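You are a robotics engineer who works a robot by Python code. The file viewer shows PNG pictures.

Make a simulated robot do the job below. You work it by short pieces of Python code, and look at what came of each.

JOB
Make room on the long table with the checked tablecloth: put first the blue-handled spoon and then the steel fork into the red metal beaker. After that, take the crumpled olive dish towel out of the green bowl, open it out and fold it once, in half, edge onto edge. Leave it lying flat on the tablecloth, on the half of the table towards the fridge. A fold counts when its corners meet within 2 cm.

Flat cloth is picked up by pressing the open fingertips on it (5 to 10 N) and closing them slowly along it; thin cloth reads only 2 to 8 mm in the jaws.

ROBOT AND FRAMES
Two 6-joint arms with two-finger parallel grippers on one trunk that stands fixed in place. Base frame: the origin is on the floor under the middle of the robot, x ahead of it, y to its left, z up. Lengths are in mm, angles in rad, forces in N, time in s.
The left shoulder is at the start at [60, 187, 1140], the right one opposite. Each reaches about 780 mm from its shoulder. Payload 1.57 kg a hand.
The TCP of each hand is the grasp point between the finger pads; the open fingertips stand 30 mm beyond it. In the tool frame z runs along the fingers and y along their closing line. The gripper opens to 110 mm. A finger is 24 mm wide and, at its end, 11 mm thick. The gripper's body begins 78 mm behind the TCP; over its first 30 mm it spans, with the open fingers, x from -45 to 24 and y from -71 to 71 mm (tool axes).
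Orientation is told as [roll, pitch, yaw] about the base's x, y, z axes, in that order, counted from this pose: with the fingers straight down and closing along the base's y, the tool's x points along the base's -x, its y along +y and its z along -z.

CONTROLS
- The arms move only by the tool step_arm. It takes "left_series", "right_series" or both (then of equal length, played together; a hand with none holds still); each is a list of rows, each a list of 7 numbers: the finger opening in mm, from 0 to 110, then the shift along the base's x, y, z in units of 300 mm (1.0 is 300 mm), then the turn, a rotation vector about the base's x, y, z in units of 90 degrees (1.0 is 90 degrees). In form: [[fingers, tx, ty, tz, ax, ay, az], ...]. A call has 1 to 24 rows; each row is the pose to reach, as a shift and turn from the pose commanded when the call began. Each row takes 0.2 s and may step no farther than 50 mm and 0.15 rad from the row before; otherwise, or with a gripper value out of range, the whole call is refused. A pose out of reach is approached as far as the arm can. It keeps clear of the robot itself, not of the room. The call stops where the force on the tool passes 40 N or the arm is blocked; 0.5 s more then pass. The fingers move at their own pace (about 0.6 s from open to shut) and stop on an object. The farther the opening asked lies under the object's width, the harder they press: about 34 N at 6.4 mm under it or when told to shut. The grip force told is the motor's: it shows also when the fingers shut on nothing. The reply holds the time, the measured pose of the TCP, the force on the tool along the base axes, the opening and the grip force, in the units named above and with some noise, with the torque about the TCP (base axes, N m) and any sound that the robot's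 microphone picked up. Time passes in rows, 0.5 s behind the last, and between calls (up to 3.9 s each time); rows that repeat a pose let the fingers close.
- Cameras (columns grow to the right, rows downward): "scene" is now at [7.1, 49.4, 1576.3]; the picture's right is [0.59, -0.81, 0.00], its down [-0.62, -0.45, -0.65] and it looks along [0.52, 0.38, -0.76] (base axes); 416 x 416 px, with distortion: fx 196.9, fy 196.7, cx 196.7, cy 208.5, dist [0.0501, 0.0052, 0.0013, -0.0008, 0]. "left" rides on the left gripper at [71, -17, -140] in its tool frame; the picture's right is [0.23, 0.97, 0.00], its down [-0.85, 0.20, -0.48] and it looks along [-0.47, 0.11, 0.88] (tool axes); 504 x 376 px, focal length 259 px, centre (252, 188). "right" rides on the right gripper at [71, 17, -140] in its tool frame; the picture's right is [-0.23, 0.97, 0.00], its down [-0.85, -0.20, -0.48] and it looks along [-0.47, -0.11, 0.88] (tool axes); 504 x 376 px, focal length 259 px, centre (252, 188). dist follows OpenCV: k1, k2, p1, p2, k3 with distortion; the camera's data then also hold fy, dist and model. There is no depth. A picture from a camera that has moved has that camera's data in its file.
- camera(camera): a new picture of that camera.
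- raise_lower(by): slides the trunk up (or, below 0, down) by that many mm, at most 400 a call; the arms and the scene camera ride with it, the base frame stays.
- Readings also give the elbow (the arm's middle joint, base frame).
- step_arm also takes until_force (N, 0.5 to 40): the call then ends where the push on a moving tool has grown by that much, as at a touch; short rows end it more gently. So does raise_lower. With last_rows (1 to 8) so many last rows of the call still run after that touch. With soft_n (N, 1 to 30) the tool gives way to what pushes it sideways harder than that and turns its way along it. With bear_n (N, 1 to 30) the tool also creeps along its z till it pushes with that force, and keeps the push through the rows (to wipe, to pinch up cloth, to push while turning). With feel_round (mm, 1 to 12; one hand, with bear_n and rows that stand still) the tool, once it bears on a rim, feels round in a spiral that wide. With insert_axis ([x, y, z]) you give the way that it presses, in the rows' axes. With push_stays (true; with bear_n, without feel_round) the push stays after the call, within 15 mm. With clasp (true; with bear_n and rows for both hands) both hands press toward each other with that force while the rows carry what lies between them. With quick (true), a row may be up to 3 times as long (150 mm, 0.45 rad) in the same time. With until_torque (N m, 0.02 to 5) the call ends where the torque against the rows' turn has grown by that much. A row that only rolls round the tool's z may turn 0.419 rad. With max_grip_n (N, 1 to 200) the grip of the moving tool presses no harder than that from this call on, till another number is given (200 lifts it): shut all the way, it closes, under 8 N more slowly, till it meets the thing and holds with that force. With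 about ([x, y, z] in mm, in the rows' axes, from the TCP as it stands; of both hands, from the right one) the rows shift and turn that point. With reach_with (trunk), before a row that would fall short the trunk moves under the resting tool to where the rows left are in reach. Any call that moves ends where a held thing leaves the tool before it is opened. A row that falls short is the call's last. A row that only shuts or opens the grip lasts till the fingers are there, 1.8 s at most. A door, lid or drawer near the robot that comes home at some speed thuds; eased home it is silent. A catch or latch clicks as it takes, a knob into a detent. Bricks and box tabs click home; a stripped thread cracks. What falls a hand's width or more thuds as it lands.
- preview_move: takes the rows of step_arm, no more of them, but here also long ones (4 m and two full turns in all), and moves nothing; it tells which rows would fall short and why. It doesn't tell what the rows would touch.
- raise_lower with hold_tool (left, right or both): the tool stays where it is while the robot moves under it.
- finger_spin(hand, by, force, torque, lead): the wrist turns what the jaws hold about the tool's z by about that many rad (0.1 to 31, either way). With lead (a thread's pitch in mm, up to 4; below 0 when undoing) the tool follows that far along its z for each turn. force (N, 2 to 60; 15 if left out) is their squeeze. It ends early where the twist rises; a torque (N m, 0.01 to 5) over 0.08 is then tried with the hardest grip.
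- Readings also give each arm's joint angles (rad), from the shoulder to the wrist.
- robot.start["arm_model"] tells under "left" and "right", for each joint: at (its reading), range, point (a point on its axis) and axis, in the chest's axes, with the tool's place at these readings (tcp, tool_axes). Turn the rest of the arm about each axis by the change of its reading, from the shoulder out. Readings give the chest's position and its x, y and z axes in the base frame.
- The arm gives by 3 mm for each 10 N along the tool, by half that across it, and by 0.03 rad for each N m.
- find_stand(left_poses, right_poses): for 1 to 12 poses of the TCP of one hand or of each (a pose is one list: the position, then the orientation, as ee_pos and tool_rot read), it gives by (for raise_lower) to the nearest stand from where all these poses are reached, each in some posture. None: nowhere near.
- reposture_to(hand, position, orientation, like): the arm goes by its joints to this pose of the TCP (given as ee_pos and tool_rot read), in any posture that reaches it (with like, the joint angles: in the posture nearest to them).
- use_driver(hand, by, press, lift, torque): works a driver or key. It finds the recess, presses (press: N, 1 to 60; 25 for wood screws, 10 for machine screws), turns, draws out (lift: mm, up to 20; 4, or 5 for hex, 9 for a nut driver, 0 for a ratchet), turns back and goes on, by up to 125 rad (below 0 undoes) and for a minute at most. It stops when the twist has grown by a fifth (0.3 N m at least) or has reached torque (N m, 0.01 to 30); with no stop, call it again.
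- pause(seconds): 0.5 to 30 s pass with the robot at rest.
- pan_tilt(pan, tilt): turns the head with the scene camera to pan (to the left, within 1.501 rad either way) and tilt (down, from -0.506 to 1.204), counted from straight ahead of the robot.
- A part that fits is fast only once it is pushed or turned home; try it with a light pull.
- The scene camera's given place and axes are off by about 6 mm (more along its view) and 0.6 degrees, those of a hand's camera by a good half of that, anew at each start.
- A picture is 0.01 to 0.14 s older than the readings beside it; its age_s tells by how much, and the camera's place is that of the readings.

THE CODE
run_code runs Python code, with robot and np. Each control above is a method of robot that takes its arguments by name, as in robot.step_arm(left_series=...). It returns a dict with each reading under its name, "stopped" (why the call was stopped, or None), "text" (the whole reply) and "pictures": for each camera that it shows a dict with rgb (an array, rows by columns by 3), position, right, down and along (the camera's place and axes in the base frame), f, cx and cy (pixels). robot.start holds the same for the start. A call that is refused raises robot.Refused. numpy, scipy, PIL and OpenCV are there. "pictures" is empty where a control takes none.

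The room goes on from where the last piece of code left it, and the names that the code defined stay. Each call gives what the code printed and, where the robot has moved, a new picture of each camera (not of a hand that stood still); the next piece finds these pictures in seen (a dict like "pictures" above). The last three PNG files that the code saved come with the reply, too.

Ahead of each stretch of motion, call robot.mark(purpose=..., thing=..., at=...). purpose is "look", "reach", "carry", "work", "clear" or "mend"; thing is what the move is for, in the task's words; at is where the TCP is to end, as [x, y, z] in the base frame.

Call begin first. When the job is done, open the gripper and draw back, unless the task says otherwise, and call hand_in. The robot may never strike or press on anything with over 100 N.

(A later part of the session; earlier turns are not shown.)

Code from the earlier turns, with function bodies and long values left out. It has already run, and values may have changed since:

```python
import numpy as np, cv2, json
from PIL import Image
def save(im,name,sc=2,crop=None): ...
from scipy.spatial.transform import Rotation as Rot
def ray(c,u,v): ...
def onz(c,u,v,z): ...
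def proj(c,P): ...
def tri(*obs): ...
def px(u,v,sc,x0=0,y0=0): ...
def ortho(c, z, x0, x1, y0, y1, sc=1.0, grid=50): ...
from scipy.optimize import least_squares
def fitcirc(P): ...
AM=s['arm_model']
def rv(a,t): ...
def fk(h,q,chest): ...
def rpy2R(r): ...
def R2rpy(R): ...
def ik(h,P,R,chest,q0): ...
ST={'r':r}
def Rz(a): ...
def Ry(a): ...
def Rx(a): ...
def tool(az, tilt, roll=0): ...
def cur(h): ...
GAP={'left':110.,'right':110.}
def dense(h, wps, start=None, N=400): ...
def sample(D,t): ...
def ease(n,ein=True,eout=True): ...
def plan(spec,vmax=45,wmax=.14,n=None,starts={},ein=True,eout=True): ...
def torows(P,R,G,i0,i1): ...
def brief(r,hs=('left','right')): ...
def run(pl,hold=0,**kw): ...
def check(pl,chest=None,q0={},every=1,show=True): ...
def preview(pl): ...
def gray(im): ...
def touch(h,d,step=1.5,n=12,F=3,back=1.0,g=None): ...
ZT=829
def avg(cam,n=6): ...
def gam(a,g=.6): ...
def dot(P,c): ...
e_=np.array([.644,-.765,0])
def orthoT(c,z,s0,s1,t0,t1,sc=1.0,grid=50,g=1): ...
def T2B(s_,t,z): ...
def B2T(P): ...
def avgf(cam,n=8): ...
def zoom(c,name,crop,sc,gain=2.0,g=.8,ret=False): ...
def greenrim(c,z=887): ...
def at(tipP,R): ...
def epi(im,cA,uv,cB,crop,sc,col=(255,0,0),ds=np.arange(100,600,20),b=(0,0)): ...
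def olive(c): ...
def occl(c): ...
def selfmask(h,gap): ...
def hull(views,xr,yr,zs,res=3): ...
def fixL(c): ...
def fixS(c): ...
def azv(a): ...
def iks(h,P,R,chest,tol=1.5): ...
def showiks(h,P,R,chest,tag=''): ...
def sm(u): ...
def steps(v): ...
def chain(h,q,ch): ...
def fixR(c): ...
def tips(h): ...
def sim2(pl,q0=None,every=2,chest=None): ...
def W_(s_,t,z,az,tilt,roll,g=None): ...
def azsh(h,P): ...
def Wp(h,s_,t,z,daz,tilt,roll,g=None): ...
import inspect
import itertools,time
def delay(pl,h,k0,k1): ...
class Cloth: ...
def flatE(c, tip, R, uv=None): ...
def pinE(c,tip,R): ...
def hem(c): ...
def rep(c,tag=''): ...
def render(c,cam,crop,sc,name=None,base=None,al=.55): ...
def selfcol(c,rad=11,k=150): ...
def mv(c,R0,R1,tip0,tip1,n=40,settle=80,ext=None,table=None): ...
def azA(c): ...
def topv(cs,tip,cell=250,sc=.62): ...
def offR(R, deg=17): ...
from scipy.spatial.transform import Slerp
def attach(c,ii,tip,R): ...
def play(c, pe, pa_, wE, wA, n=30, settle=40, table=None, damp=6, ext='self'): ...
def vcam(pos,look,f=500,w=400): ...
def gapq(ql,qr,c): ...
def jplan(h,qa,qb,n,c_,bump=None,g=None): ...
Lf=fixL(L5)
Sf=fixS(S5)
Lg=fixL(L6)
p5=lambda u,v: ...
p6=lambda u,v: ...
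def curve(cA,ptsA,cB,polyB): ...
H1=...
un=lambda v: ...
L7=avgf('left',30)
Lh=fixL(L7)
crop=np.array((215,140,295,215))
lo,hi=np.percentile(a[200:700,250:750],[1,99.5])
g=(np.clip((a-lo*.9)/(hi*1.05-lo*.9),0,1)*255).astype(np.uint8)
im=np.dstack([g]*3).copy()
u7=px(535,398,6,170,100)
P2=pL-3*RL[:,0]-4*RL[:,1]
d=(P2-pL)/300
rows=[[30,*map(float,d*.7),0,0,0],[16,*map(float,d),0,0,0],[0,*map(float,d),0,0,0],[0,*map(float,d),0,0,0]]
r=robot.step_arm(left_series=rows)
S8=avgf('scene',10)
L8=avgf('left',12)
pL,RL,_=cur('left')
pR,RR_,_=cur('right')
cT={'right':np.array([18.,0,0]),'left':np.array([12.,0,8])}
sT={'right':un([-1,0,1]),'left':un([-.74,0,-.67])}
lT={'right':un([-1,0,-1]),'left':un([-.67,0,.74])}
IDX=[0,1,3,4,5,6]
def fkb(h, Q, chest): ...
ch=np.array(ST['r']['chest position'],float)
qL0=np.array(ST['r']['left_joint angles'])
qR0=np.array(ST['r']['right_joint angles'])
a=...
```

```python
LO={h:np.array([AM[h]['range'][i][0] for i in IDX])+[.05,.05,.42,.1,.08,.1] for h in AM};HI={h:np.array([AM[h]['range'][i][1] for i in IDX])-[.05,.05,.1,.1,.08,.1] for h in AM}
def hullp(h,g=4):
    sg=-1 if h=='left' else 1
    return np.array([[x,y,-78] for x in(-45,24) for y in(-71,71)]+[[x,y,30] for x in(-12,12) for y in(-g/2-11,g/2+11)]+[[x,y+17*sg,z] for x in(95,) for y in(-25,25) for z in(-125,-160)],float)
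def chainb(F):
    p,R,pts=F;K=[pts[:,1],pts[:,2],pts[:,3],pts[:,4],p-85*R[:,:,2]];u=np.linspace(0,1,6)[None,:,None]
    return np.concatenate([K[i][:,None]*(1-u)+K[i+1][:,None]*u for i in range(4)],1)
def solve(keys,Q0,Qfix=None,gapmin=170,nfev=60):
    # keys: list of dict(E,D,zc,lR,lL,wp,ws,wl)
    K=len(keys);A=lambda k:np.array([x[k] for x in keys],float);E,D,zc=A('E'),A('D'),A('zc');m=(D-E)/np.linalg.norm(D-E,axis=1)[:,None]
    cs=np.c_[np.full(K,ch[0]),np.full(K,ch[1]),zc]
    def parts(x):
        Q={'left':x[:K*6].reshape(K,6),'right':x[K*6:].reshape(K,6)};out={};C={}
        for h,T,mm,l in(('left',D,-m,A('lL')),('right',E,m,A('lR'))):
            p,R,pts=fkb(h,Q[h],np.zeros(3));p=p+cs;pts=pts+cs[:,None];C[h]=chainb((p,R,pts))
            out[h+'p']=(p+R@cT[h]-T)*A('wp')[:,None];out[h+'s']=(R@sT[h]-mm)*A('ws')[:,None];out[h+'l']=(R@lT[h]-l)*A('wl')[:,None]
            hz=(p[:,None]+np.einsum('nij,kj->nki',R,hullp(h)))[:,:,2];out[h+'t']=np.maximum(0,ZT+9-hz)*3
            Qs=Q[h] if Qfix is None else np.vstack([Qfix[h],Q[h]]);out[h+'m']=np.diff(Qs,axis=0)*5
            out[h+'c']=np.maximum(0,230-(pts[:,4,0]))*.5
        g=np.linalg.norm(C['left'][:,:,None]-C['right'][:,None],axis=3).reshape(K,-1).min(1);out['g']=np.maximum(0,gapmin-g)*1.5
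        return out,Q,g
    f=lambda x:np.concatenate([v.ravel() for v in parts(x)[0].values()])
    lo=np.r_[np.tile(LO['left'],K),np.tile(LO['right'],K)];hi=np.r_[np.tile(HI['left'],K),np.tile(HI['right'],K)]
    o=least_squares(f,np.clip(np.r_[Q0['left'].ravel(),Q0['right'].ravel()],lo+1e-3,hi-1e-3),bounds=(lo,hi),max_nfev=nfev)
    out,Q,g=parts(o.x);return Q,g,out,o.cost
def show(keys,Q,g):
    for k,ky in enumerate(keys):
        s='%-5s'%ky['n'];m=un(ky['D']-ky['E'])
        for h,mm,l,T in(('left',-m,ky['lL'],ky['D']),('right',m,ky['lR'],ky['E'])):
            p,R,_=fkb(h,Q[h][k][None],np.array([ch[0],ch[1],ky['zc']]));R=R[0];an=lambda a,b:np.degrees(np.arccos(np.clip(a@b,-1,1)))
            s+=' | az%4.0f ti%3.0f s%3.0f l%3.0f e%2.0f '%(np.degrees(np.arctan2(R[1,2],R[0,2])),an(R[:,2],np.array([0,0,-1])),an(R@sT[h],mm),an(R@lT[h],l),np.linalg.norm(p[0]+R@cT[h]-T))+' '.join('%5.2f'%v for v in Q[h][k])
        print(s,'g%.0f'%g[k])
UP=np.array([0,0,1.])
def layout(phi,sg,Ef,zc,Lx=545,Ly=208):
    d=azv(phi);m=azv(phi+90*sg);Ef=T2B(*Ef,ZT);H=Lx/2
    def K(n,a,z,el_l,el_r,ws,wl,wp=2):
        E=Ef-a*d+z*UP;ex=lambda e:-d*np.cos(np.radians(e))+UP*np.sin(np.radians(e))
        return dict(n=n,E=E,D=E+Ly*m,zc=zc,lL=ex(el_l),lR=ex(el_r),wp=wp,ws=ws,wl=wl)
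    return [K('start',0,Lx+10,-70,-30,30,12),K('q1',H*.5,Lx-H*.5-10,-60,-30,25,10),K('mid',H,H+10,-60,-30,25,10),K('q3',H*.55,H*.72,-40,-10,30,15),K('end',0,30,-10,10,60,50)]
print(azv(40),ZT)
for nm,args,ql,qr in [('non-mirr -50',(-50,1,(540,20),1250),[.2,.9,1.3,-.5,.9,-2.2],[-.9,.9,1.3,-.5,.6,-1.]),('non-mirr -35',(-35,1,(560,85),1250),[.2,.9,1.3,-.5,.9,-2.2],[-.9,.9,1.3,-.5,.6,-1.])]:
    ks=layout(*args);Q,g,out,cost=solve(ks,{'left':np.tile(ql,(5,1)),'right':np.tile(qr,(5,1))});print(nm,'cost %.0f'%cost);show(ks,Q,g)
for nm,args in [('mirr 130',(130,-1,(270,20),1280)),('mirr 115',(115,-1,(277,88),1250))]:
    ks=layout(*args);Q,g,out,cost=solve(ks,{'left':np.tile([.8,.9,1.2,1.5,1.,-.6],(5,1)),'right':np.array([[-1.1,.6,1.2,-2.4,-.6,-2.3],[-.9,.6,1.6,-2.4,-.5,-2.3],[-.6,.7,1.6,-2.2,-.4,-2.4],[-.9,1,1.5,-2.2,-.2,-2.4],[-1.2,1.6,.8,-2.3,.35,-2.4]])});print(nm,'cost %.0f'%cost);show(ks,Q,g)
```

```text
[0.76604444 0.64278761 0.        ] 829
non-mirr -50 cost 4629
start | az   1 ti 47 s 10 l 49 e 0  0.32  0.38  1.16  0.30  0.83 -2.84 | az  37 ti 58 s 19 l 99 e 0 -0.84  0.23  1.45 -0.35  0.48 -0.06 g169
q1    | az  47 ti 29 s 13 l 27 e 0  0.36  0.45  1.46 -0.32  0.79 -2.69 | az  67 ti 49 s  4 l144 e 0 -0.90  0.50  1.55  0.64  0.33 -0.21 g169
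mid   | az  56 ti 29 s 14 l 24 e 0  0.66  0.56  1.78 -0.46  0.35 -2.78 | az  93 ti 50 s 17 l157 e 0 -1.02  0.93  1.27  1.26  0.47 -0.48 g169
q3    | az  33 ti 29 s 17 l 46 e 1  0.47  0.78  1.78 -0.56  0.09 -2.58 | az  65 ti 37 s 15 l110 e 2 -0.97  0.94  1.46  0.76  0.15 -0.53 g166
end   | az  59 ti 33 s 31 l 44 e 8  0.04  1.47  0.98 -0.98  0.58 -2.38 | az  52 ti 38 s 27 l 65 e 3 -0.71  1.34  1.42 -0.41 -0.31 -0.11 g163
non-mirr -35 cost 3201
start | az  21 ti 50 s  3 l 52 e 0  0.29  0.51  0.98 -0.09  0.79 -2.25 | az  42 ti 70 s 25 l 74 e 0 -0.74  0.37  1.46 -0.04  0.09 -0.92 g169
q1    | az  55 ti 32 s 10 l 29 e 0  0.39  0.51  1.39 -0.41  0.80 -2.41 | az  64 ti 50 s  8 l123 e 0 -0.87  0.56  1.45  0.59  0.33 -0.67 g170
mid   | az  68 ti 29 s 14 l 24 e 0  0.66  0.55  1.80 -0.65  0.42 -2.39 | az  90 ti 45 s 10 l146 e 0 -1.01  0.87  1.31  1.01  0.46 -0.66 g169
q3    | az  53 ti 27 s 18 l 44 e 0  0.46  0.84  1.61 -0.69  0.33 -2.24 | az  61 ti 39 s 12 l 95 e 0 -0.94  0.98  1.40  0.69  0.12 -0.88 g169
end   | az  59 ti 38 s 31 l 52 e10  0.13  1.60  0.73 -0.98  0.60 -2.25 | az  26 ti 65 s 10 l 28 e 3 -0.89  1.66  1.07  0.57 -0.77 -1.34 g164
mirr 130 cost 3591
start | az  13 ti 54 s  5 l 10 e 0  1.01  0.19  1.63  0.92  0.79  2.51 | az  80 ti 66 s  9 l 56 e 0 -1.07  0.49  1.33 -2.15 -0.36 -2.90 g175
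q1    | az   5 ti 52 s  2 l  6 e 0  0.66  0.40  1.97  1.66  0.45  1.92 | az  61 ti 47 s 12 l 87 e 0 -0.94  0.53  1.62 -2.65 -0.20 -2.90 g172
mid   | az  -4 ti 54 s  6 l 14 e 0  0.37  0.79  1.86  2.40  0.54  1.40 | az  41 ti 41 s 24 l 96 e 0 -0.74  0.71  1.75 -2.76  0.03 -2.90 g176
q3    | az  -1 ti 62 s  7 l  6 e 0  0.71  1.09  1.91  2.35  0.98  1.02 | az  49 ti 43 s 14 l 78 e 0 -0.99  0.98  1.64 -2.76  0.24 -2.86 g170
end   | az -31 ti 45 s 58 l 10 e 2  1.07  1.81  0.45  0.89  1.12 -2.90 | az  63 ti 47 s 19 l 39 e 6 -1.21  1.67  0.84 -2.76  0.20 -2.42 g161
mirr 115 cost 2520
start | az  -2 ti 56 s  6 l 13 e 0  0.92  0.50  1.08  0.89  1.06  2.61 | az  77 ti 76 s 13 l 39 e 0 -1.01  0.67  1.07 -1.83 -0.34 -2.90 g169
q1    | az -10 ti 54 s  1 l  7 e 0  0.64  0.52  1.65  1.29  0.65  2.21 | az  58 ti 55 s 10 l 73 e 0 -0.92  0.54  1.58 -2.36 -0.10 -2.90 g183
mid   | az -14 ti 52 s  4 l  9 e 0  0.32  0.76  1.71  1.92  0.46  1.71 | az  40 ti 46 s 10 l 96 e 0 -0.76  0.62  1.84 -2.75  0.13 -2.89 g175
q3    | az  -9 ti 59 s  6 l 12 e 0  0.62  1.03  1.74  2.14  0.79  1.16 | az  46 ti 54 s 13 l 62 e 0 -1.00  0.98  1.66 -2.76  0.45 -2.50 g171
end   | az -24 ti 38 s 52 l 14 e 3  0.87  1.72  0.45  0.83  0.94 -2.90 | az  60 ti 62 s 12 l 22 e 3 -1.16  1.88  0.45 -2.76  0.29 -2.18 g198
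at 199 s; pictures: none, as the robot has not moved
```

```python
SOL={}
for phi,Ef,zc in [(-30,(565,110),1200),(-20,(565,152),1200),(-10,(565,192),1170),(-10,(565,192),1120),(0,(565,225),1120)]:
    ks=layout(phi,1,Ef,zc)
    for k_ in ks[:4]: k_['wl']=25;k_['ws']=25
    ks[4]['lL']=-UP*np.cos(np.radians(10))-azv(phi)*np.sin(np.radians(10));ks[4]['E']=ks[4]['E']+[0,0,3];ks[4]['D']=ks[4]['D']+[0,0,15]-20*azv(phi);ks[4]['wl']=40
    Q,g,out,cost=solve(ks,{'left':np.tile([.4,.9,1.3,0,.7,-2.4],(5,1)),'right':np.tile([-.9,.9,1.3,0,.5,-1.8],(5,1))},gapmin=160);print(phi,Ef,zc,'cost %.0f'%cost,'mid E',B2T(ks[2]['E']).round(),'end D',B2T(ks[4]['D']).round());show(ks,Q,g);SOL[phi,zc]=(ks,Q)
```

```text
-30 (565, 110) 1200 cost 2506 mid E [ 309.   17. 1112.] end D [475. 299. 874.]
start | az  33 ti 52 s 24 l 30 e 0  0.25  0.70  0.46 -0.28  1.11 -2.68 | az  44 ti 83 s 33 l 38 e 0 -0.72  0.40  1.47 -0.30 -0.19 -1.56 g159
q1    | az  65 ti 42 s 14 l 13 e 0  0.33  0.47  1.36 -0.67  0.88 -2.45 | az  50 ti 81 s 38 l 46 e 1 -1.00  0.53  1.88  0.20 -0.69 -1.85 g159
mid   | az  57 ti 37 s 17 l 18 e 0  0.71  0.38  1.95 -0.76  0.26 -2.48 | az  81 ti 48 s 41 l103 e 1 -1.06  0.70  1.46  1.00  0.31 -1.73 g158
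q3    | az  72 ti 37 s 22 l 23 e 0  0.35  0.79  1.59 -1.03  0.58 -2.14 | az  53 ti 63 s 37 l 50 e 1 -1.00  0.91  1.76  0.13 -0.63 -1.37 g158
end   | az  62 ti 42 s  6 l  9 e 0  0.15  1.44  0.91 -1.14  0.64 -1.33 | az  27 ti 64 s  7 l 25 e 2 -0.87  1.52  1.13  0.59 -0.68 -1.46 g159
-20 (565, 152) 1200 cost 1753 mid E [ 329.   16. 1112.] end D [444. 322. 874.]
start | az  45 ti 58 s 26 l 32 e 1  0.24  0.76  0.46 -0.54  1.06 -2.46 | az  33 ti110 s  4 l  3 e 0 -0.81  0.76  1.31  0.29 -0.88 -2.24 g160
q1    | az  73 ti 42 s 14 l 14 e 0  0.34  0.53  1.27 -0.71  0.99 -2.31 | az  47 ti 88 s 26 l 28 e 0 -1.00  0.66  1.81  0.24 -0.87 -2.11 g159
mid   | az  65 ti 36 s 19 l 19 e 0  0.70  0.36  1.97 -0.82  0.34 -2.28 | az  76 ti 48 s 43 l 84 e 1 -1.07  0.65  1.57  1.08  0.21 -2.20 g158
q3    | az  91 ti 42 s 17 l 18 e 0  0.31  0.92  1.37 -0.98  0.88 -2.04 | az  51 ti 72 s 30 l 34 e 1 -0.98  1.02  1.73  0.11 -0.86 -1.60 g158
end   | az  70 ti 43 s  5 l 10 e 1  0.19  1.62  0.51 -0.92  0.82 -1.51 | az  34 ti 64 s  8 l 23 e 2 -0.80  1.62  0.85  0.41 -0.46 -1.48 g160
-10 (565, 192) 1170 cost 1518 mid E [ 356.   17. 1112.] end D [416. 339. 874.]
start | az  45 ti 64 s 32 l 42 e 1  0.30  0.74  0.45 -0.55  0.95 -2.35 | az  40 ti112 s  1 l  2 e 0 -0.74  0.90  0.95  0.06 -0.66 -2.04 g160
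q1    | az  86 ti 45 s 12 l 13 e 0  0.31  0.64  0.99 -0.75  1.27 -2.25 | az  47 ti 93 s 17 l 18 e 0 -0.95  0.68  1.72  0.16 -0.88 -2.08 g159
mid   | az  76 ti 35 s 19 l 18 e 0  0.62  0.29  1.93 -0.78  0.57 -2.16 | az  69 ti 49 s 40 l 68 e 1 -1.06  0.56  1.65  0.93  0.13 -2.35 g158
q3    | az 104 ti 45 s 14 l 16 e 0  0.30  0.99  1.14 -0.88  1.15 -2.07 | az  50 ti 76 s 20 l 23 e 0 -0.95  1.01  1.69  0.09 -0.88 -1.67 g159
end   | az  73 ti 42 s  8 l 15 e 1  0.25  1.58  0.45 -0.84  0.87 -1.51 | az  43 ti 64 s  9 l 22 e 2 -0.73  1.70  0.50 -0.09 -0.18 -1.13 g159
-10 (565, 192) 1120 cost 1512 mid E [ 356.   17. 1112.] end D [416. 339. 874.]
start | az  39 ti 70 s 36 l 51 e 1  0.35  0.68  0.45 -0.42  0.84 -2.41 | az  41 ti113 s  2 l  3 e 0 -0.74  0.89  0.78  0.02 -0.51 -2.02 g160
q1    | az  82 ti 47 s 14 l 16 e 0  0.31  0.60  0.89 -0.74  1.31 -2.34 | az  47 ti 98 s 14 l 14 e 0 -0.94  0.62  1.69  0.15 -0.88 -2.10 g160
mid   | az  81 ti 38 s 16 l 16 e 0  0.58  0.24  1.82 -0.72  0.75 -2.23 | az  69 ti 54 s 40 l 66 e 1 -1.06  0.46  1.65  0.90  0.15 -2.38 g158
q3    | az 102 ti 46 s 14 l 16 e 0  0.29  0.90  1.13 -0.87  1.21 -2.14 | az  50 ti 79 s 19 l 21 e 0 -0.95  0.90  1.74  0.09 -0.88 -1.70 g159
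end   | az  76 ti 42 s  7 l 13 e 1  0.24  1.49  0.45 -0.80  0.98 -1.59 | az  43 ti 64 s  9 l 22 e 2 -0.72  1.48  0.80 -0.09 -0.25 -1.14 g159
0 (565, 225) 1120 cost 1785 mid E [ 389.   17. 1112.] end D [393. 344. 874.]
start | az  44 ti 72 s 37 l 55 e 1  0.36  0.70  0.45 -0.55  0.83 -2.22 | az  45 ti108 s  4 l  4 e13 -0.71  1.02  0.45 -0.30 -0.23 -1.63 g160
q1    | az  94 ti 49 s 14 l 16 e 0  0.27  0.73  0.68 -0.84  1.52 -2.22 | az  49 ti 98 s  8 l 10 e 0 -0.88  0.66  1.62  0.03 -0.86 -1.95 g160
mid   | az 120 ti 48 s  2 l  2 e 0  0.37  0.53  1.48 -0.85  1.39 -1.88 | az  61 ti 80 s 25 l 30 e 0 -1.05  0.54  2.07 -0.01 -0.88 -1.87 g160
q3    | az 115 ti 53 s 10 l 13 e 0  0.26  1.09  0.82 -0.91  1.51 -2.07 | az  51 ti 80 s 12 l 16 e 0 -0.89  0.93  1.69 -0.00 -0.87 -1.63 g160
end   | az  78 ti 43 s  9 l 18 e 1  0.28  1.49  0.46 -0.82  0.97 -1.44 | az  46 ti 68 s 10 l 18 e14 -0.70  1.65  0.45 -0.63 -0.17 -0.69 g159
at 199 s; pictures: none, as the robot has not moved
```

```python
HI['right'][4]=-.22
def lay2(phi,Ef,zc,Lx=545,Ly=206,back=15):
    ks=layout(phi,1,Ef,zc,Lx,Ly);d=azv(phi)
    for k_ in ks[:4]: k_['wl']=25;k_['ws']=25
    ks[2]['E']=ks[2]['E']+back*d;ks[2]['D']=ks[2]['D']+back*d
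    ks[4]['lL']=-UP*np.cos(np.radians(10))-d*np.sin(np.radians(10));ks[4]['E']=ks[4]['E']+[0,0,3];ks[4]['D']=ks[4]['D']+[0,0,15]-20*d;ks[4]['wl']=40
    return ks
for phi,Ef,zc in [(-20,(565,152),1190),(-14,(565,178),1180),(-14,(580,178),1180),(-8,(580,202),1150)]:
    ks=lay2(phi,Ef,zc)
    Q,g,out,cost=solve(ks,{'left':np.tile([.4,.9,1.3,-.7,.8,-2.2],(5,1)),'right':np.tile([-.9,.8,1.5,0,-.7,-1.8],(5,1))},gapmin=155);print(phi,Ef,zc,'cost %.0f'%cost,'mid E',B2T(ks[2]['E']).round(),'end D',B2T(ks[4]['D']).round());show(ks,Q,g);SOL[phi,Ef]=(ks,Q)
    print('   right wrist',fkb('right',Q['right'],np.array([ch[0],ch[1],zc]))[2][:,4].round().tolist())
```

```text
-20 (565, 152) 1190 cost 1280 mid E [ 342.   24. 1112.] end D [445. 321. 874.]
start | az  46 ti 60 s 26 l 34 e 1  0.23  0.74  0.47 -0.57  1.04 -2.42 | az  32 ti111 s  2 l  2 e 0 -0.82  0.77  1.27  0.32 -0.88 -2.29 g155
q1    | az  78 ti 44 s 11 l 12 e 0  0.31  0.56  1.19 -0.75  1.09 -2.29 | az  47 ti 89 s 26 l 27 e 0 -1.00  0.64  1.81  0.23 -0.88 -2.11 g154
mid   | az  92 ti 41 s  8 l  7 e 0  0.47  0.50  1.75 -0.97  0.81 -1.99 | az  67 ti 76 s 47 l 51 e 1 -1.10  0.75  1.95 -0.08 -0.88 -1.82 g154
q3    | az  93 ti 44 s 15 l 17 e 0  0.29  0.92  1.35 -0.99  0.94 -2.03 | az  51 ti 73 s 29 l 33 e 1 -0.99  1.01  1.74  0.14 -0.88 -1.62 g154
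end   | az  71 ti 44 s  5 l 10 e 0  0.18  1.59  0.55 -0.95  0.84 -1.48 | az  34 ti 64 s  8 l 23 e 2 -0.80  1.58  0.89  0.42 -0.47 -1.49 g155
   right wrist [[376.0, 152.0, 1289.0], [270.0, 136.0, 1225.0], [224.0, 133.0, 1165.0], [273.0, 139.0, 1096.0], [387.0, 149.0, 977.0]]
-14 (565, 178) 1180 cost 1125 mid E [ 356.   27. 1112.] end D [428. 333. 874.]
start | az  46 ti 63 s 30 l 39 e 1  0.27  0.75  0.45 -0.58  0.99 -2.37 | az  37 ti112 s  1 l  2 e 0 -0.77  0.85  1.09  0.18 -0.76 -2.15 g155
q1    | az  86 ti 45 s 10 l 11 e 0  0.30  0.65  1.01 -0.77  1.25 -2.25 | az  47 ti 91 s 20 l 22 e 0 -0.96  0.67  1.75  0.18 -0.88 -2.07 g154
mid   | az 100 ti 43 s  7 l  6 e 0  0.44  0.53  1.68 -0.93  0.95 -1.95 | az  64 ti 77 s 40 l 43 e 1 -1.09  0.72  1.96 -0.03 -0.88 -1.85 g154
q3    | az 100 ti 45 s 13 l 16 e 0  0.29  0.98  1.19 -0.92  1.09 -2.06 | az  50 ti 75 s 23 l 27 e 0 -0.97  1.02  1.70  0.12 -0.88 -1.65 g154
end   | az  72 ti 43 s  7 l 13 e 1  0.22  1.61  0.45 -0.89  0.86 -1.50 | az  40 ti 64 s  8 l 23 e 2 -0.75  1.65  0.68  0.18 -0.30 -1.35 g155
   right wrist [[407.0, 152.0, 1286.0], [287.0, 138.0, 1216.0], [225.0, 129.0, 1162.0], [285.0, 140.0, 1088.0], [419.0, 148.0, 977.0]]
-14 (580, 178) 1180 cost 1113 mid E [ 371.   27. 1112.] end D [443. 333. 874.]
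start | az  45 ti 63 s 31 l 40 e 1  0.25  0.76  0.45 -0.58  0.97 -2.35 | az  36 ti112 s  1 l  1 e 0 -0.75  0.84  1.09  0.15 -0.75 -2.12 g155
q1    | az  87 ti 45 s 10 l 11 e 0  0.26  0.69  0.95 -0.77  1.30 -2.24 | az  46 ti 91 s 19 l 21 e 0 -0.94  0.66  1.77  0.19 -0.88 -2.07 g154
mid   | az 101 ti 43 s  7 l  5 e 0  0.40  0.55  1.64 -0.91  1.00 -1.94 | az  61 ti 76 s 38 l 42 e 1 -1.08  0.71  1.99  0.02 -0.88 -1.86 g154
q3    | az 102 ti 46 s 12 l 15 e 0  0.25  1.03  1.10 -0.91  1.16 -2.06 | az  49 ti 75 s 23 l 26 e 0 -0.94  1.01  1.71  0.10 -0.88 -1.64 g154
end   | az  69 ti 43 s  7 l 15 e 1  0.21  1.61  0.45 -0.88  0.84 -1.48 | az  40 ti 64 s  8 l 23 e 2 -0.72  1.65  0.68  0.09 -0.30 -1.28 g154
   right wrist [[415.0, 142.0, 1287.0], [291.0, 132.0, 1218.0], [226.0, 123.0, 1165.0], [293.0, 132.0, 1090.0], [428.0, 136.0, 977.0]]
-8 (580, 202) 1150 cost 1088 mid E [ 388.   30. 1112.] end D [428. 342. 874.]
start | az  43 ti 68 s 35 l 48 e 1  0.30  0.73  0.45 -0.56  0.88 -2.30 | az  41 ti111 s  0 l  1 e 0 -0.71  0.94  0.79 -0.02 -0.52 -1.94 g155
q1    | az  89 ti 47 s 11 l 13 e 0  0.26  0.73  0.77 -0.79  1.42 -2.25 | az  45 ti 95 s 12 l 14 e 0 -0.92  0.67  1.69  0.17 -0.88 -2.06 g155
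mid   | az 111 ti 45 s  5 l  4 e 0  0.37  0.58  1.48 -0.85  1.23 -1.95 | az  59 ti 79 s 30 l 35 e 0 -1.06  0.64  2.01  0.05 -0.88 -1.90 g154
q3    | az 109 ti 51 s  9 l 13 e 0  0.24  1.10  0.90 -0.90  1.37 -2.08 | az  49 ti 78 s 17 l 21 e 0 -0.91  0.97  1.70  0.06 -0.88 -1.64 g154
end   | az  72 ti 44 s  9 l 17 e 1  0.23  1.55  0.45 -0.86  0.89 -1.46 | az  46 ti 66 s  6 l 23 e 5 -0.67  1.67  0.51 -0.56 -0.22 -0.68 g155
   right wrist [[444.0, 141.0, 1289.0], [306.0, 136.0, 1200.0], [229.0, 117.0, 1154.0], [307.0, 128.0, 1077.0], [457.0, 130.0, 972.0]]
at 199 s; pictures: none, as the robot has not moved
```

```python
from scipy.interpolate import PchipInterpolator
def densify(Q,keys,n,Qfix=None):
    # joint-space spline, then move the arm so the corners follow their own spline
    K=len(keys);u=np.arange(K);uu=np.linspace(0,K-1,n);out={}
    for h,kk in(('left','D'),('right','E')):
        Qd=PchipInterpolator(u,Q[h])(uu);T=PchipInterpolator(u,np.array([k[kk] for k in keys]))(uu);zc=np.interp(uu,u,[k['zc'] for k in keys])
        p,R,_=fkb(h,Qd,np.zeros(3));out[h]=(T-R@cT[h],R,Qd)
    return out
def clamp(c,h):
    if h=='right': ii=[c.I(0,0),c.I(1,0),c.I(0,1)];uv=c.uv[ii]
    else: ii=[c.I(0,c.ny-1),c.I(1,c.ny-1),c.I(0,c.ny-2)];uv=np.abs(c.uv[ii]-c.uv[ii[0]])
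    l=lT[h];s_=un(sT[h]-l*(sT[h]@l));return np.array(ii),cT[h]+np.outer(uv[:,0],l)+np.outer(uv[:,1],s_)
def runsim(c,tr,sub=3,table=ZT+1,hs=('left','right'),damp=5,ext=None):
    n=len(tr[hs[0]][0]) if hs else tr;cl={h:clamp(c,h) for h in hs}
    for i in range(n-1):
        for k in range(sub):
            f=(k+1)/sub;pins=[(cl[h][0],(1-f)*(tr[h][0][i]+cl[h][1]@tr[h][1][i].T)+f*(tr[h][0][i+1]+cl[h][1]@tr[h][1][i+1].T)) for h in hs]
            c.step(pins,its=3,damp=damp,table=table,ext=ext)
def hold(tr,i,n): return {h:(np.repeat(v[0][i][None],n,0),np.repeat(v[1][i][None],n,0)) for h,v in tr.items()}
def corners(c): return {k:c.x[c.I(i,j)] for k,(i,j) in dict(E=(0,0),D=(0,c.ny-1),A=(c.nx-1,0),C=(c.nx-1,c.ny-1)).items()}
def views(c,ctr,phi,w=260,f=330):
    d=azv(phi);m=azv(phi+90);W=lambda:np.full((w,w,3),255,np.uint8)
    return [render(c,vcam(ctr+o,ctr,f=f,w=w),(0,0,w,w),1,base=W(),al=1) for o in(-800*m+[0,0,60],-800*d+[0,0,300])]
phi=-14;ks=lay2(phi,(575,178),1180);Q,g,out,cost=solve(ks,{'left':np.tile([.4,.9,1.3,-.7,.8,-2.2],(5,1)),'right':np.tile([-.9,.8,1.5,0,-.7,-1.8],(5,1))},gapmin=155)
tr=densify(Q,ks,81);d=azv(phi);m=azv(phi+90);rows_=[];t0=time.time()
for Lb,dg in((16,0),(22,1),(28,0)):
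    c=Cloth(Lx=545,Ly=210,nx=22,ny=9,Lb=Lb,diag=dg);c.x=ks[0]['E']+np.outer(c.uv[:,1],m)*206/210-np.outer(c.uv[:,0],UP)-np.outer(np.minimum(c.uv[:,0],30),d)
    runsim(c,hold(tr,0,50),table=None,damp=10);ctr=ks[2]['E']+100*m+130*d+[0,0,20];ims=views(c,ctr,phi);print(Lb,'start',{k:B2T(v).round().tolist() for k,v in corners(c).items()})
    tb=ZT+1+4*(c.uv[:,0]<240)
    runsim(c,{h:(v[0][:41],v[1][:41]) for h,v in tr.items()},table=tb);ims+=views(c,ctr,phi)[:1]
    runsim(c,{h:(v[0][40:],v[1][40:]) for h,v in tr.items()},table=tb);runsim(c,hold(tr,80,10),table=tb);ims+=views(c,ctr-[0,0,250],phi,f=600)[:1];c0=corners(c);c0={k:v.copy() for k,v in c0.items()}
    runsim(c,30,hs=(),table=tb);ims+=views(c,ctr-[0,0,250],phi,f=600);k=corners(c)
    print('   E-A',((k['E']-k['A'])@np.c_[d,m,UP]).round(),'D-C',((k['D']-k['C'])@np.c_[d,m,UP]).round(),'unroll E',((k['E']-c0['E'])@np.c_[d,m]).round(),'D',((k['D']-c0['D'])@np.c_[d,m]).round(),'A',((k['A']-ks[4]['E'])@np.c_[d,m]).round(),'top %.0f'%(c.x[:,2].max()-ZT))
    rows_.append(np.hstack(ims))
Image.fromarray(np.vstack(rows_)).save('s.png');print(time.time()-t0)
```

```text
16 start {'E': [575.0, 178.0, 1384.0], 'D': [454.0, 345.0, 1384.0], 'A': [558.0, 175.0, 851.0], 'C': [476.0, 368.0, 855.0]}
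   E-A [23.  4.  8.] D-C [-43.  36.   8.] unroll E [-10.  -1.] D [-3. -0.] A [-33.  -5.] top 58
22 start {'E': [575.0, 178.0, 1384.0], 'D': [454.0, 345.0, 1384.0], 'A': [571.0, 173.0, 855.0], 'C': [481.0, 363.0, 854.0]}
   E-A [25. 15.  4.] D-C [13. 15.  4.] unroll E [30. -1.] D [37.  3.] A [  5. -16.] top 20
28 start {'E': [575.0, 178.0, 1384.0], 'D': [454.0, 345.0, 1384.0], 'A': [560.0, 173.0, 851.0], 'C': [478.0, 367.0, 854.0]}
   E-A [65. 10.  4.] D-C [-28.  43.   4.] unroll E [45.  3.] D [35.  5.] A [-19.  -6.] top 51
6.82930064201355
at 199 s; pictures: s.png
```

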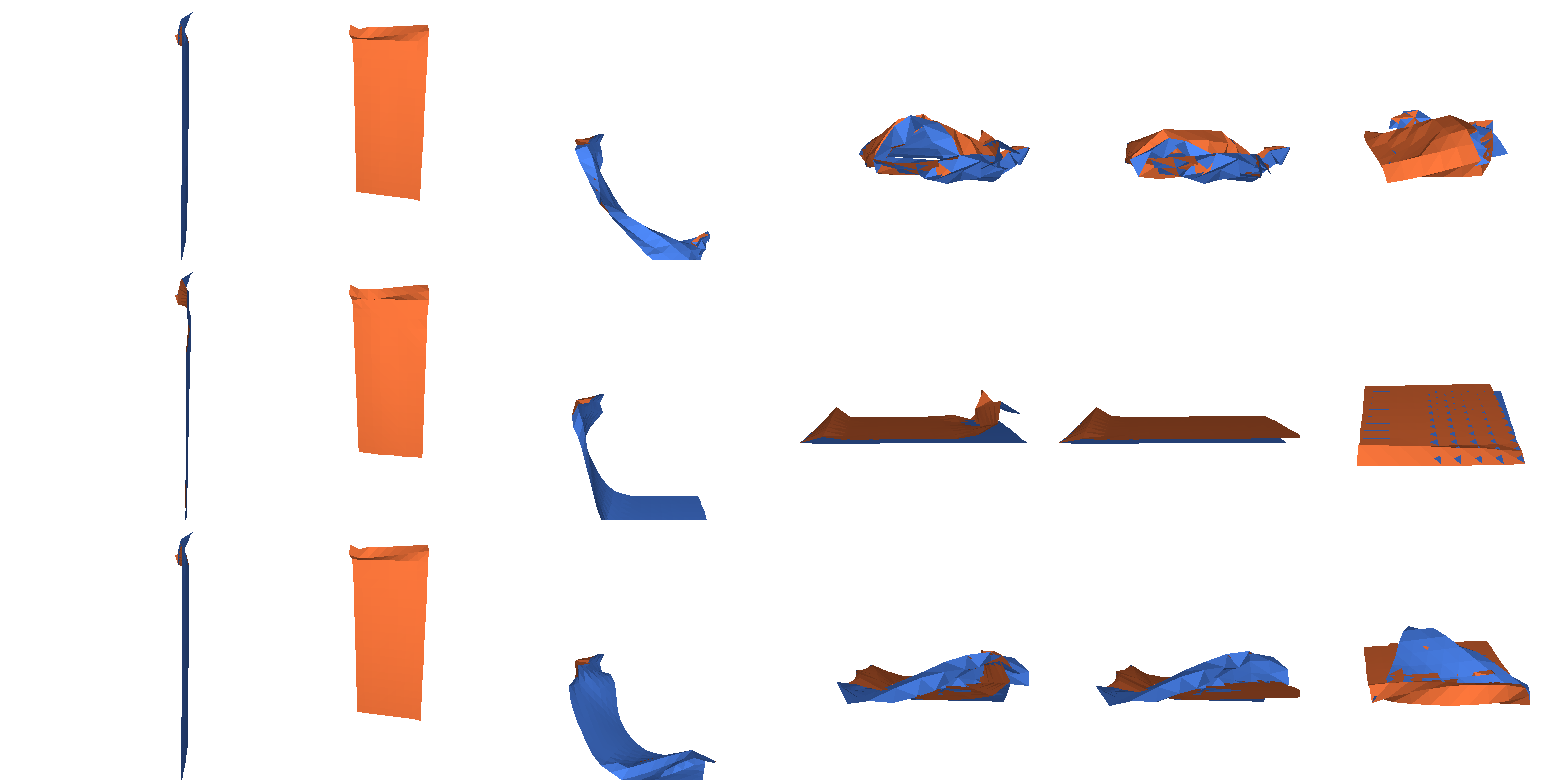

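```python
ZL=1180;dZ=ch[2]-ZL;Qs={h:Q[h][0].copy() for h in Q}
E0=pR+RR_@cT['right'];D0=pL+RL@cT['left'];E1=ks[0]['E']+[0,0,dZ];m0=un(D0-E0);m1=azv(phi+90)
kt=[]
for f in (0,.25,.5,.75,1):
    om=np.arccos(m0@m1);mm=(np.sin((1-f)*om)*m0+np.sin(f*om)*m1)/np.sin(om);E=E0+(E1-E0)*f
    kt.append(dict(n='%.2f'%f,E=E,D=E+(195+5*f)*mm,zc=ch[2],lL=un((1-f)*RL@lT['left']+f*ks[0]['lL']),lR=un((1-f)*RR_@lT['right']+f*ks[0]['lR']),wp=1.,ws=20,wl=8))
HI['right'][4]=1.9
q0={'left':qL0[IDX],'right':qR0[IDX]}
Qi,g,out,cost=solve(kt[1:4],{h:np.array([q0[h]+(Qs[h]-q0[h])*f for f in(.25,.5,.75)]) for h in q0},Qfix=q0,gapmin=170)
HI['right'][4]=-.22
QT={h:np.vstack([q0[h],Qi[h],Qs[h]]) for h in q0};show(kt,QT,[0,*g,0])
def retime(tr,vmax=40,wmax=.12,n=None):
    N=len(next(iter(tr.values()))[0]);w=np.zeros(N-1)
    for P,R,*_ in tr.values(): w=np.maximum(w,np.maximum(np.linalg.norm(np.diff(P,axis=0),axis=1)/vmax,Rot.from_matrix(R[1:]@R[:-1].transpose(0,2,1)).magnitude()/wmax))
    s_=np.r_[0,np.cumsum(w+1e-9)]
    if n is None:
        n=2
        while np.diff(ease(n,True,True)).max()*s_[-1]>1: n+=1
    uu=np.interp(ease(n,True,True)*s_[-1],s_,np.arange(N));pl={}
    for h,(P,R,*_) in tr.items():
        Pn=np.array([np.interp(uu,np.arange(N),P[:,k]) for k in range(3)]).T;Rn=Slerp(np.arange(N),Rot.from_matrix(R))(np.clip(uu,0,N-1)).as_matrix()
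        p0,R0,_=cur(h);f=np.linspace(1,0,n+1);Pn=Pn+np.outer(f,p0-Pn[0]);Rn=Rot.from_rotvec(np.outer(f,Rot.from_matrix(R0@Rn[0].T).as_rotvec())).as_matrix()@Rn
        pl[h]=(Pn,Rn,np.full(n+1,float(GAP[h])))
    return pl
def cdist(pl): return np.linalg.norm(pl['left'][0]+pl['left'][1]@cT['left']-pl['right'][0]-pl['right'][1]@cT['right'],axis=1)
def tprev(pl):
    n=min(24,len(next(iter(pl.values()))[0])-1);return robot.preview_move(**{h+'_series':torows(*v,0,n) for h,v in pl.items()})['text']
trT=densify(QT,kt,200);pl=retime(trT,wmax=.125);print(len(pl['left'][0]),cdist(pl).round());q=sim2(pl,every=2);print(tprev(pl))
```

```text
0.00  | az -94 ti 31 s 11 l  0 e 2  0.45  0.83  1.21  0.46  1.42 -1.92 | az  65 ti 39 s 12 l  0 e 2 -0.56  0.74  0.86  0.42  0.98 -2.69 g0
0.25  | az -88 ti  7 s  3 l 11 e 0  0.36  0.83  0.83  0.11  1.52 -1.70 | az  50 ti 52 s  2 l  1 e 0 -0.63  0.60  1.10  0.35  0.57 -2.55 g183
0.50  | az  44 ti 17 s  4 l 23 e 0  0.32  0.81  0.58 -0.12  1.49 -1.73 | az  44 ti 67 s  1 l  5 e 0 -0.68  0.56  1.22  0.40  0.21 -2.42 g170
0.75  | az  39 ti 38 s  6 l 44 e 0  0.32  0.77  0.45 -0.22  1.29 -1.84 | az  39 ti 83 s  2 l 10 e 0 -0.74  0.60  1.23  0.41 -0.15 -2.30 g170
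1.00  | az  45 ti 63 s 31 l 40 e 6  0.25  0.76  0.45 -0.58  0.98 -2.36 | az  37 ti112 s  1 l  1 e 0 -0.76  0.84  1.09  0.16 -0.75 -2.13 g0
20 [195. 195. 196. 196. 196. 197. 197. 198. 198. 198. 199. 199. 199. 199.
 199. 199. 200. 200. 200. 200.]
0 L [ 501.   76. 1269.] [ 0.45  0.84  1.2   0.47  1.42 -1.92] 0 | R [ 565.   97. 1420.] [-0.56  0.75  0.86  0.42  0.98 -2.68] 0 | sep 166 gap 190
2 L [ 491.   99. 1284.] [ 0.42  0.84  1.07  0.35  1.47 -1.83] 0 | R [ 565.  106. 1432.] [-0.59  0.7   0.94  0.38  0.86 -2.64] 0 | sep 167 gap 183
4 L [ 474.  143. 1318.] [ 0.37  0.84  0.86  0.16  1.53 -1.71] 0 | R [ 565.  124. 1459.] [-0.63  0.62  1.07  0.34  0.64 -2.56] 0 | sep 169 gap 169
6 L [ 461.  189. 1359.] [ 0.34  0.8   0.76 -0.    1.49 -1.71] 0 | R [ 564.  141. 1487.] [-0.65  0.58  1.15  0.36  0.43 -2.48] 0 | sep 170 gap 159
8 L [ 453.  238. 1415.] [ 0.32  0.84  0.51 -0.13  1.51 -1.74] 0 | R [ 562.  161. 1521.] [-0.69  0.56  1.23  0.4   0.18 -2.4 ] 0 | sep 171 gap 157
10 L [ 453.  281. 1472.] [ 0.33  0.77  0.52 -0.18  1.34 -1.79] 0 | R [ 561.  177. 1553.] [-0.72  0.58  1.23  0.13 -0.02 -2.06] 0 | sep 171 gap 159
12 L [ 455.  313. 1525.] [ 0.31  0.85  0.25 -0.27  1.34 -1.93] 1 | R [ 562.  192. 1583.] [-0.76  0.63  1.22  0.44 -0.27 -2.31] 0 | sep 171 gap 153
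14 L [ 456.  330. 1555.] [ 0.28  0.84  0.25 -0.37  1.25 -2.08] 2 | R [ 562.  200. 1601.] [-0.77  0.69  1.21  0.36 -0.46 -2.25] 0 | sep 174 gap 146
16 L [ 457.  343. 1580.] [ 0.26  0.8   0.33 -0.47  1.13 -2.22] 0 | R [ 561.  205. 1615.] [-0.77  0.76  1.17  0.26 -0.62 -2.19] 0 | sep 176 gap 141
18 L [ 458.  353. 1599.] [ 0.24  0.74  0.49 -0.58  0.99 -2.31] 0 | R [ 561.  209. 1626.] [-0.76  0.83  1.11  0.18 -0.73 -2.14] 0 | sep 179 gap 138
19 L [ 458.  354. 1603.] [ 0.24  0.73  0.51 -0.6   0.96 -2.33] 0 | R [ 560.  209. 1628.] [-0.76  0.85  1.09  0.16 -0.75 -2.13] 0 | sep 179 gap 137
left hand would fall short: row 13 (row 13: the arm is stretched; short by 14.0 mm and 0.087 rad; another posture of the arm reaches the last pose; with reach_with the robot looks for a place from which the rows are in reach)
right hand would fall short: row 10 (row 10: the arm can't take that pose from this posture; short by 5.0 mm and 0.035 rad; another posture of the arm reaches the last pose; with reach_with the robot looks for a place from which the rows are in reach)
at 199 s; pictures: scene
```

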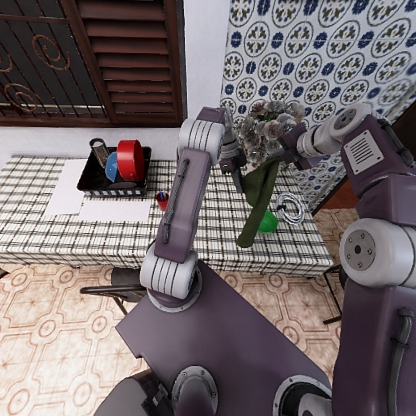

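```python
src=inspect.getsource(solve).replace("nfev=60)","nfev=60,same=())").replace("            out[h+'c']=","            for a_,b_ in same: out[h+'same%d'%a_]=(R[a_]-R[b_])*150\n            out[h+'c']=")
exec(src)
def lay3(phi,Ef,Z1,Z2,Lx=545,Ly=206,back=15):
    ks=lay2(phi,Ef,Z2,Lx,Ly,back);ks.insert(2,dict(ks[2]));ks[3]['n']='mid2'
    for k_ in ks[:3]: k_['zc']=Z1
    for k_ in ks[2:4]: k_['wl']=18;k_['ws']=18
    return ks
for phi,Ef,Z2 in [(-20,(575,152),1200),(-14,(575,178),1180)]:
    ks=lay3(phi,Ef,ch[2],Z2)
    Q,g,out,cost=solve(ks,{'left':np.tile([.4,.9,1.3,-.7,.8,-2.2],(6,1)),'right':np.tile([-.9,.8,1.5,0,-.7,-1.8],(6,1))},gapmin=165,same=[(2,3)]);print(phi,Ef,Z2,'cost %.0f'%cost,'mid E',B2T(ks[2]['E']).round(),'end D',B2T(ks[5]['D']).round());show(ks,Q,g);SOL[phi]=(ks,Q)
```

```text
-20 (575, 152) 1200 cost 1606 mid E [ 352.   24. 1112.] end D [455. 321. 874.]
start | az  62 ti 46 s 14 l 16 e 0  0.17  0.98  0.73 -0.72  1.01 -2.10 | az  32 ti 89 s 16 l 19 e 0 -0.80  0.97  1.48  0.31 -0.88 -2.12 g165
q1    | az  79 ti 38 s 13 l 13 e 0  0.32  0.91  1.43 -0.98  0.70 -1.81 | az  47 ti 72 s 33 l 40 e 1 -0.97  1.09  1.68  0.19 -0.88 -1.88 g164
mid   | az  92 ti 38 s 11 l  9 e 0  0.47  1.08  1.69 -1.48  0.60 -1.31 | az  70 ti 63 s 52 l 62 e 0 -1.05  1.32  1.59 -0.21 -0.88 -1.56 g169
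mid2  | az  92 ti 38 s 11 l  9 e 0  0.48  0.52  1.71 -0.88  0.81 -2.08 | az  71 ti 64 s 52 l 63 e 1 -1.04  0.66  1.87 -0.36 -0.53 -1.38 g163
q3    | az  94 ti 41 s 16 l 17 e 0  0.28  0.96  1.27 -0.90  0.97 -2.10 | az  52 ti 72 s 30 l 35 e 1 -0.95  1.02  1.74  0.04 -0.88 -1.53 g163
end   | az  68 ti 41 s  7 l 12 e 1  0.19  1.60  0.52 -0.88  0.79 -1.54 | az  35 ti 64 s  8 l 23 e 2 -0.77  1.62  0.86  0.33 -0.47 -1.41 g164
-14 (575, 178) 1180 cost 1363 mid E [ 366.   27. 1112.] end D [438. 333. 874.]
start | az  67 ti 47 s 15 l 18 e 0  0.19  1.10  0.50 -0.74  1.12 -2.09 | az  34 ti 93 s 12 l 14 e 0 -0.78  1.09  1.30  0.24 -0.88 -2.10 g165
q1    | az  88 ti 39 s 11 l 12 e 0  0.31  0.98  1.30 -0.92  0.85 -1.80 | az  46 ti 73 s 28 l 35 e 0 -0.95  1.13  1.61  0.18 -0.88 -1.91 g164
mid   | az  99 ti 40 s  9 l  7 e 0  0.44  1.11  1.65 -1.38  0.68 -1.29 | az  68 ti 63 s 46 l 56 e 0 -1.03  1.32  1.61 -0.18 -0.88 -1.62 g168
mid2  | az  98 ti 40 s  9 l  7 e 0  0.44  0.52  1.66 -0.87  0.94 -2.01 | az  68 ti 64 s 46 l 57 e 1 -1.02  0.61  1.88 -0.35 -0.47 -1.42 g163
q3    | az 101 ti 45 s 14 l 16 e 0  0.27  1.00  1.15 -0.89  1.11 -2.07 | az  52 ti 75 s 25 l 29 e 0 -0.92  1.00  1.72  0.01 -0.88 -1.58 g164
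end   | az  69 ti 41 s  9 l 15 e 1  0.23  1.59  0.45 -0.81  0.84 -1.56 | az  40 ti 64 s  8 l 23 e 2 -0.72  1.64  0.69  0.05 -0.31 -1.24 g164
at 199 s; pictures: none, as the robot has not moved
```

```python
phi=-18;ks=lay3(phi,(570,160),ch[2],1190);k0=dict(ks[0]);k0['E']=k0['E']+[0,0,36];k0['D']=k0['E']+201*azv(phi+90)
LO['right'][4]=-.7
Qe,g,out,cost=solve([k0],{'left':np.array([[.17,.98,.73,-.72,1.,-2.1]]),'right':np.array([[-.8,.97,1.4,.2,-.6,-2.1]])},gapmin=170);show([k0],Qe,g)
LO['right'][4]=-.88;Qs={h:Qe[h][0] for h in Qe};E1=k0['E'];m1=azv(phi+90);kt=[]
for f in (0,.25,.5,.75,1):
    om=np.arccos(m0@m1);mm=(np.sin((1-f)*om)*m0+np.sin(f*om)*m1)/np.sin(om);E=E0+(E1-E0)*f+[0,0,12*np.sin(np.pi*f)]
    kt.append(dict(n='%.2f'%f,E=E,D=E+(195+6*f)*mm,zc=ch[2],lL=un((1-f)*RL@lT['left']+f*k0['lL']),lR=un((1-f)*RR_@lT['right']+f*k0['lR']),wp=1.,ws=20,wl=8))
HI['right'][4]=1.9
Qi,g,out,cost=solve(kt[1:4],{h:np.array([q0[h]+(Qs[h]-q0[h])*f for f in(.25,.5,.75)]) for h in q0},Qfix=q0,gapmin=175)
HI['right'][4]=-.22
QT={h:np.vstack([q0[h],Qi[h],Qs[h]]) for h in q0};QT['right'][1:4,3]=[.33,.26,.22];QT['right'][1:4,5]=Qi['right'][:,5]+Qi['right'][:,3]-QT['right'][1:4,3];show(kt,QT,[0,*g,0])
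trT=densify(QT,kt,200)
for n_ in (18,19,20):
    pl=retime(trT,n=n_);txt=tprev(pl);print(n_,txt)
    if 'every' in txt: break
print(cdist(pl).round());q=sim2(pl,every=2)
```

```text
start | az  61 ti 44 s 15 l 17 e 0  0.20  0.97  0.58 -0.64  1.12 -2.23 | az  37 ti 86 s 19 l 22 e 0 -0.77  0.87  1.46  0.19 -0.70 -2.06 g170
0.00  | az -94 ti 31 s 11 l  0 e 2  0.45  0.83  1.21  0.46  1.42 -1.92 | az  65 ti 39 s 12 l  0 e 2 -0.56  0.74  0.86  0.42  0.98 -2.69 g0
0.25  | az-104 ti  8 s  3 l  8 e 0  0.36  0.88  0.90  0.11  1.44 -1.76 | az  48 ti 51 s  2 l  2 e 2 -0.66  0.61  1.25  0.33  0.43 -2.52 g183
0.50  | az  64 ti 11 s  2 l 13 e 0  0.31  0.93  0.70 -0.14  1.39 -1.81 | az  40 ti 66 s  1 l  6 e 1 -0.73  0.61  1.47  0.26 -0.09 -2.24 g175
0.75  | az  63 ti 28 s  3 l 22 e 0  0.26  0.96  0.59 -0.37  1.27 -1.90 | az  38 ti 81 s  2 l 13 e 7 -0.78  0.75  1.54  0.22 -0.57 -2.04 g175
1.00  | az  61 ti 44 s 15 l 17 e 0  0.20  0.97  0.58 -0.64  1.12 -2.23 | az  37 ti 86 s 19 l 22 e 0 -0.77  0.87  1.46  0.19 -0.70 -2.06 g0
18 every row is in reach
[195. 195. 196. 196. 196. 197. 197. 198. 198. 198. 199. 200. 200. 199.
 200. 200. 201. 201. 201.]
Traceback (most recent call last):
  File "code145", line 16, in <module>
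    print(cdist(pl).round());q=sim2(pl,every=2)
                               ~~~~^^^^^^^^^^^^
  File "code85", line 15, in sim2
    print(i,'L',B2T(tp['left']).round(),q['left'][[0,1,3,4,5,6]].round(2),'%.0f'%e['left'],'| R',B2T(tp['right']).round(),q['right'][[0,1,3,4,5,6]].round(2),'%.0f'%e['right'],'| sep %.0f gap %.0f'%(np.linalg.norm(tp['left']-tp['right']),g))
                ~~~^^^^^^^^^^^^
  File "code29", line 26, in B2T
    def B2T(P): P=np.array(P,float)-O_;return np.array([P@e_,P@n_,P[2]])
                                                             ~^~~
ValueError: matmul: Input operand 1 does not have enough dimensions (has 0, gufunc core with signature (n?,k),(k,m?)->(n?,m?) requires 1)
at 199 s; pictures: scene
```

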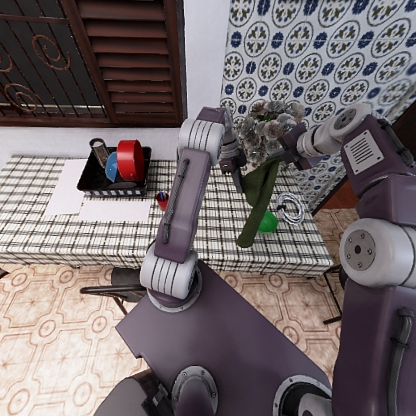

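```python
n_=np.array([-e_[1],e_[0],0.]);print(e_,n_,B2T(tips('right')))
q=sim2(pl,every=2)
print(np.linalg.norm(np.diff(pl['left'][0],axis=0),axis=1).max(),[Rot.from_matrix(v[1][1:]@v[1][:-1].transpose(0,2,1)).magnitude().max() for v in pl.values()])
# nearest approach of the two grippers' corner points
def bodypts(h,P,R):
    sg=-1 if h=='left' else 1
    loc=np.array([[x,y,z] for x in(-45,-10,24) for y in(-71,-35,0,35,71) for z in(-78,-108)]+[[0,0,z] for z in(30,0,-30,-60)]+[[95,17*sg+y,z] for y in(-25,25) for z in(-125,-160)],float);return P+loc@R.T
print([int(np.linalg.norm(bodypts('left',pl['left'][0][i],pl['left'][1][i])[:,None]-bodypts('right',pl['right'][0][i],pl['right'][1][i])[None],axis=2).min()) for i in range(19)])
```

```text
[ 0.644 -0.765  0.   ] [0.765 0.644 0.   ] [ 565.10100457   97.01938305 1420.07979848]
0 L [ 501.   76. 1269.] [ 0.45  0.84  1.2   0.47  1.42 -1.92] 0 | R [ 565.   97. 1420.] [-0.56  0.75  0.86  0.42  0.98 -2.68] 0 | sep 166 gap 190
2 L [ 492.   96. 1271.] [ 0.43  0.85  1.1   0.37  1.44 -1.86] 0 | R [ 565.  104. 1421.] [-0.58  0.69  0.98  0.4   0.84 -2.66] 0 | sep 167 gap 184
4 L [ 477.  135. 1280.] [ 0.38  0.88  0.95  0.18  1.44 -1.77] 0 | R [ 564.  118. 1423.] [-0.63  0.62  1.19  0.36  0.55 -2.58] 0 | sep 169 gap 171
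6 L [ 463.  179. 1294.] [ 0.34  0.9   0.82  0.02  1.43 -1.77] 0 | R [ 563.  133. 1424.] [-0.68  0.6   1.32  0.27  0.28 -2.39] 0 | sep 170 gap 163
8 L [ 455.  221. 1314.] [ 0.32  0.93  0.71 -0.12  1.4  -1.81] 0 | R [ 562.  148. 1427.] [-0.72  0.61  1.45  0.35 -0.04 -2.35] 0 | sep 172 gap 161
10 L [ 452.  257. 1333.] [ 0.29  0.95  0.63 -0.24  1.34 -1.85] 0 | R [ 560.  162. 1428.] [-0.75  0.67  1.55  0.19 -0.39 -2.08] 0 | sep 173 gap 163
12 L [ 452.  292. 1356.] [ 0.25  0.97  0.56 -0.38  1.28 -1.91] 0 | R [ 558.  174. 1425.] [-0.76  0.75  1.54  0.19 -0.58 -2.02] 0 | sep 173 gap 164
14 L [ 455.  314. 1374.] [ 0.22  1.    0.5  -0.49  1.25 -2.04] 0 | R [ 556.  181. 1420.] [-0.77  0.8   1.51  0.2  -0.65 -2.04] 0 | sep 173 gap 165
16 L [ 458.  330. 1389.] [ 0.2   0.99  0.54 -0.59  1.17 -2.17] 0 | R [ 555.  188. 1415.] [-0.77  0.85  1.48  0.19 -0.69 -2.05] 0 | sep 174 gap 165
18 L [ 460.  337. 1396.] [ 0.2   0.98  0.57 -0.64  1.13 -2.23] 0 | R [ 555.  190. 1412.] [-0.77  0.87  1.46  0.19 -0.7  -2.06] 0 | sep 175 gap 165
22.4857307980078 [np.float64(0.10680104286686015), np.float64(0.10670936564779335)]
[74, 74, 73, 72, 70, 68, 68, 69, 69, 68, 67, 67, 67, 67, 66, 64, 63, 63, 63]
at 199 s; pictures: none, as the robot has not moved
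```

```python
robot.mark(purpose='work',thing='olive dish towel: open it out',at=list(map(float,pl['left'][0][-1])))
r=run(pl,hold=4)
S9=avgf('scene',12);L9=avgf('left',8);R9=avgf('right',8)
zoom(S9,'s.png',(180,100,320,260),6,gain=2.2);zoom(L9,'l.png',(0,0,504,376),2,gain=2.6);zoom(R9,'r.png',(0,0,504,376),2,gain=2.6)
```

```text
t 203.9 stopped: None
  left [640.4, 435.3, 1417.4] [-0.1, 0.773, -2.22] F [-2.5, -7.0, -0.8] gap 1.8 grip 33.8 q [0.192, 0.944, 0.0, 0.634, -0.651, 1.098, -2.206]
  right [575.6, 269.8, 1414.0] [-1.503, 0.351, 2.239] F [1.8, 6.1, -1.1] gap 2.3 grip 34.1 q [-0.773, 0.867, 0.0, 1.463, 0.201, -0.709, -2.068]
   left joints allow a turn about the tool's z of: [0.698, -5.236] | right joints allow a turn about the tool's z of: [5.061, -0.873] | chest position: [3.0, 3.3, 1419.2]
at 206 s; pictures: scene, right, left, s.png, l.png, r.png
```

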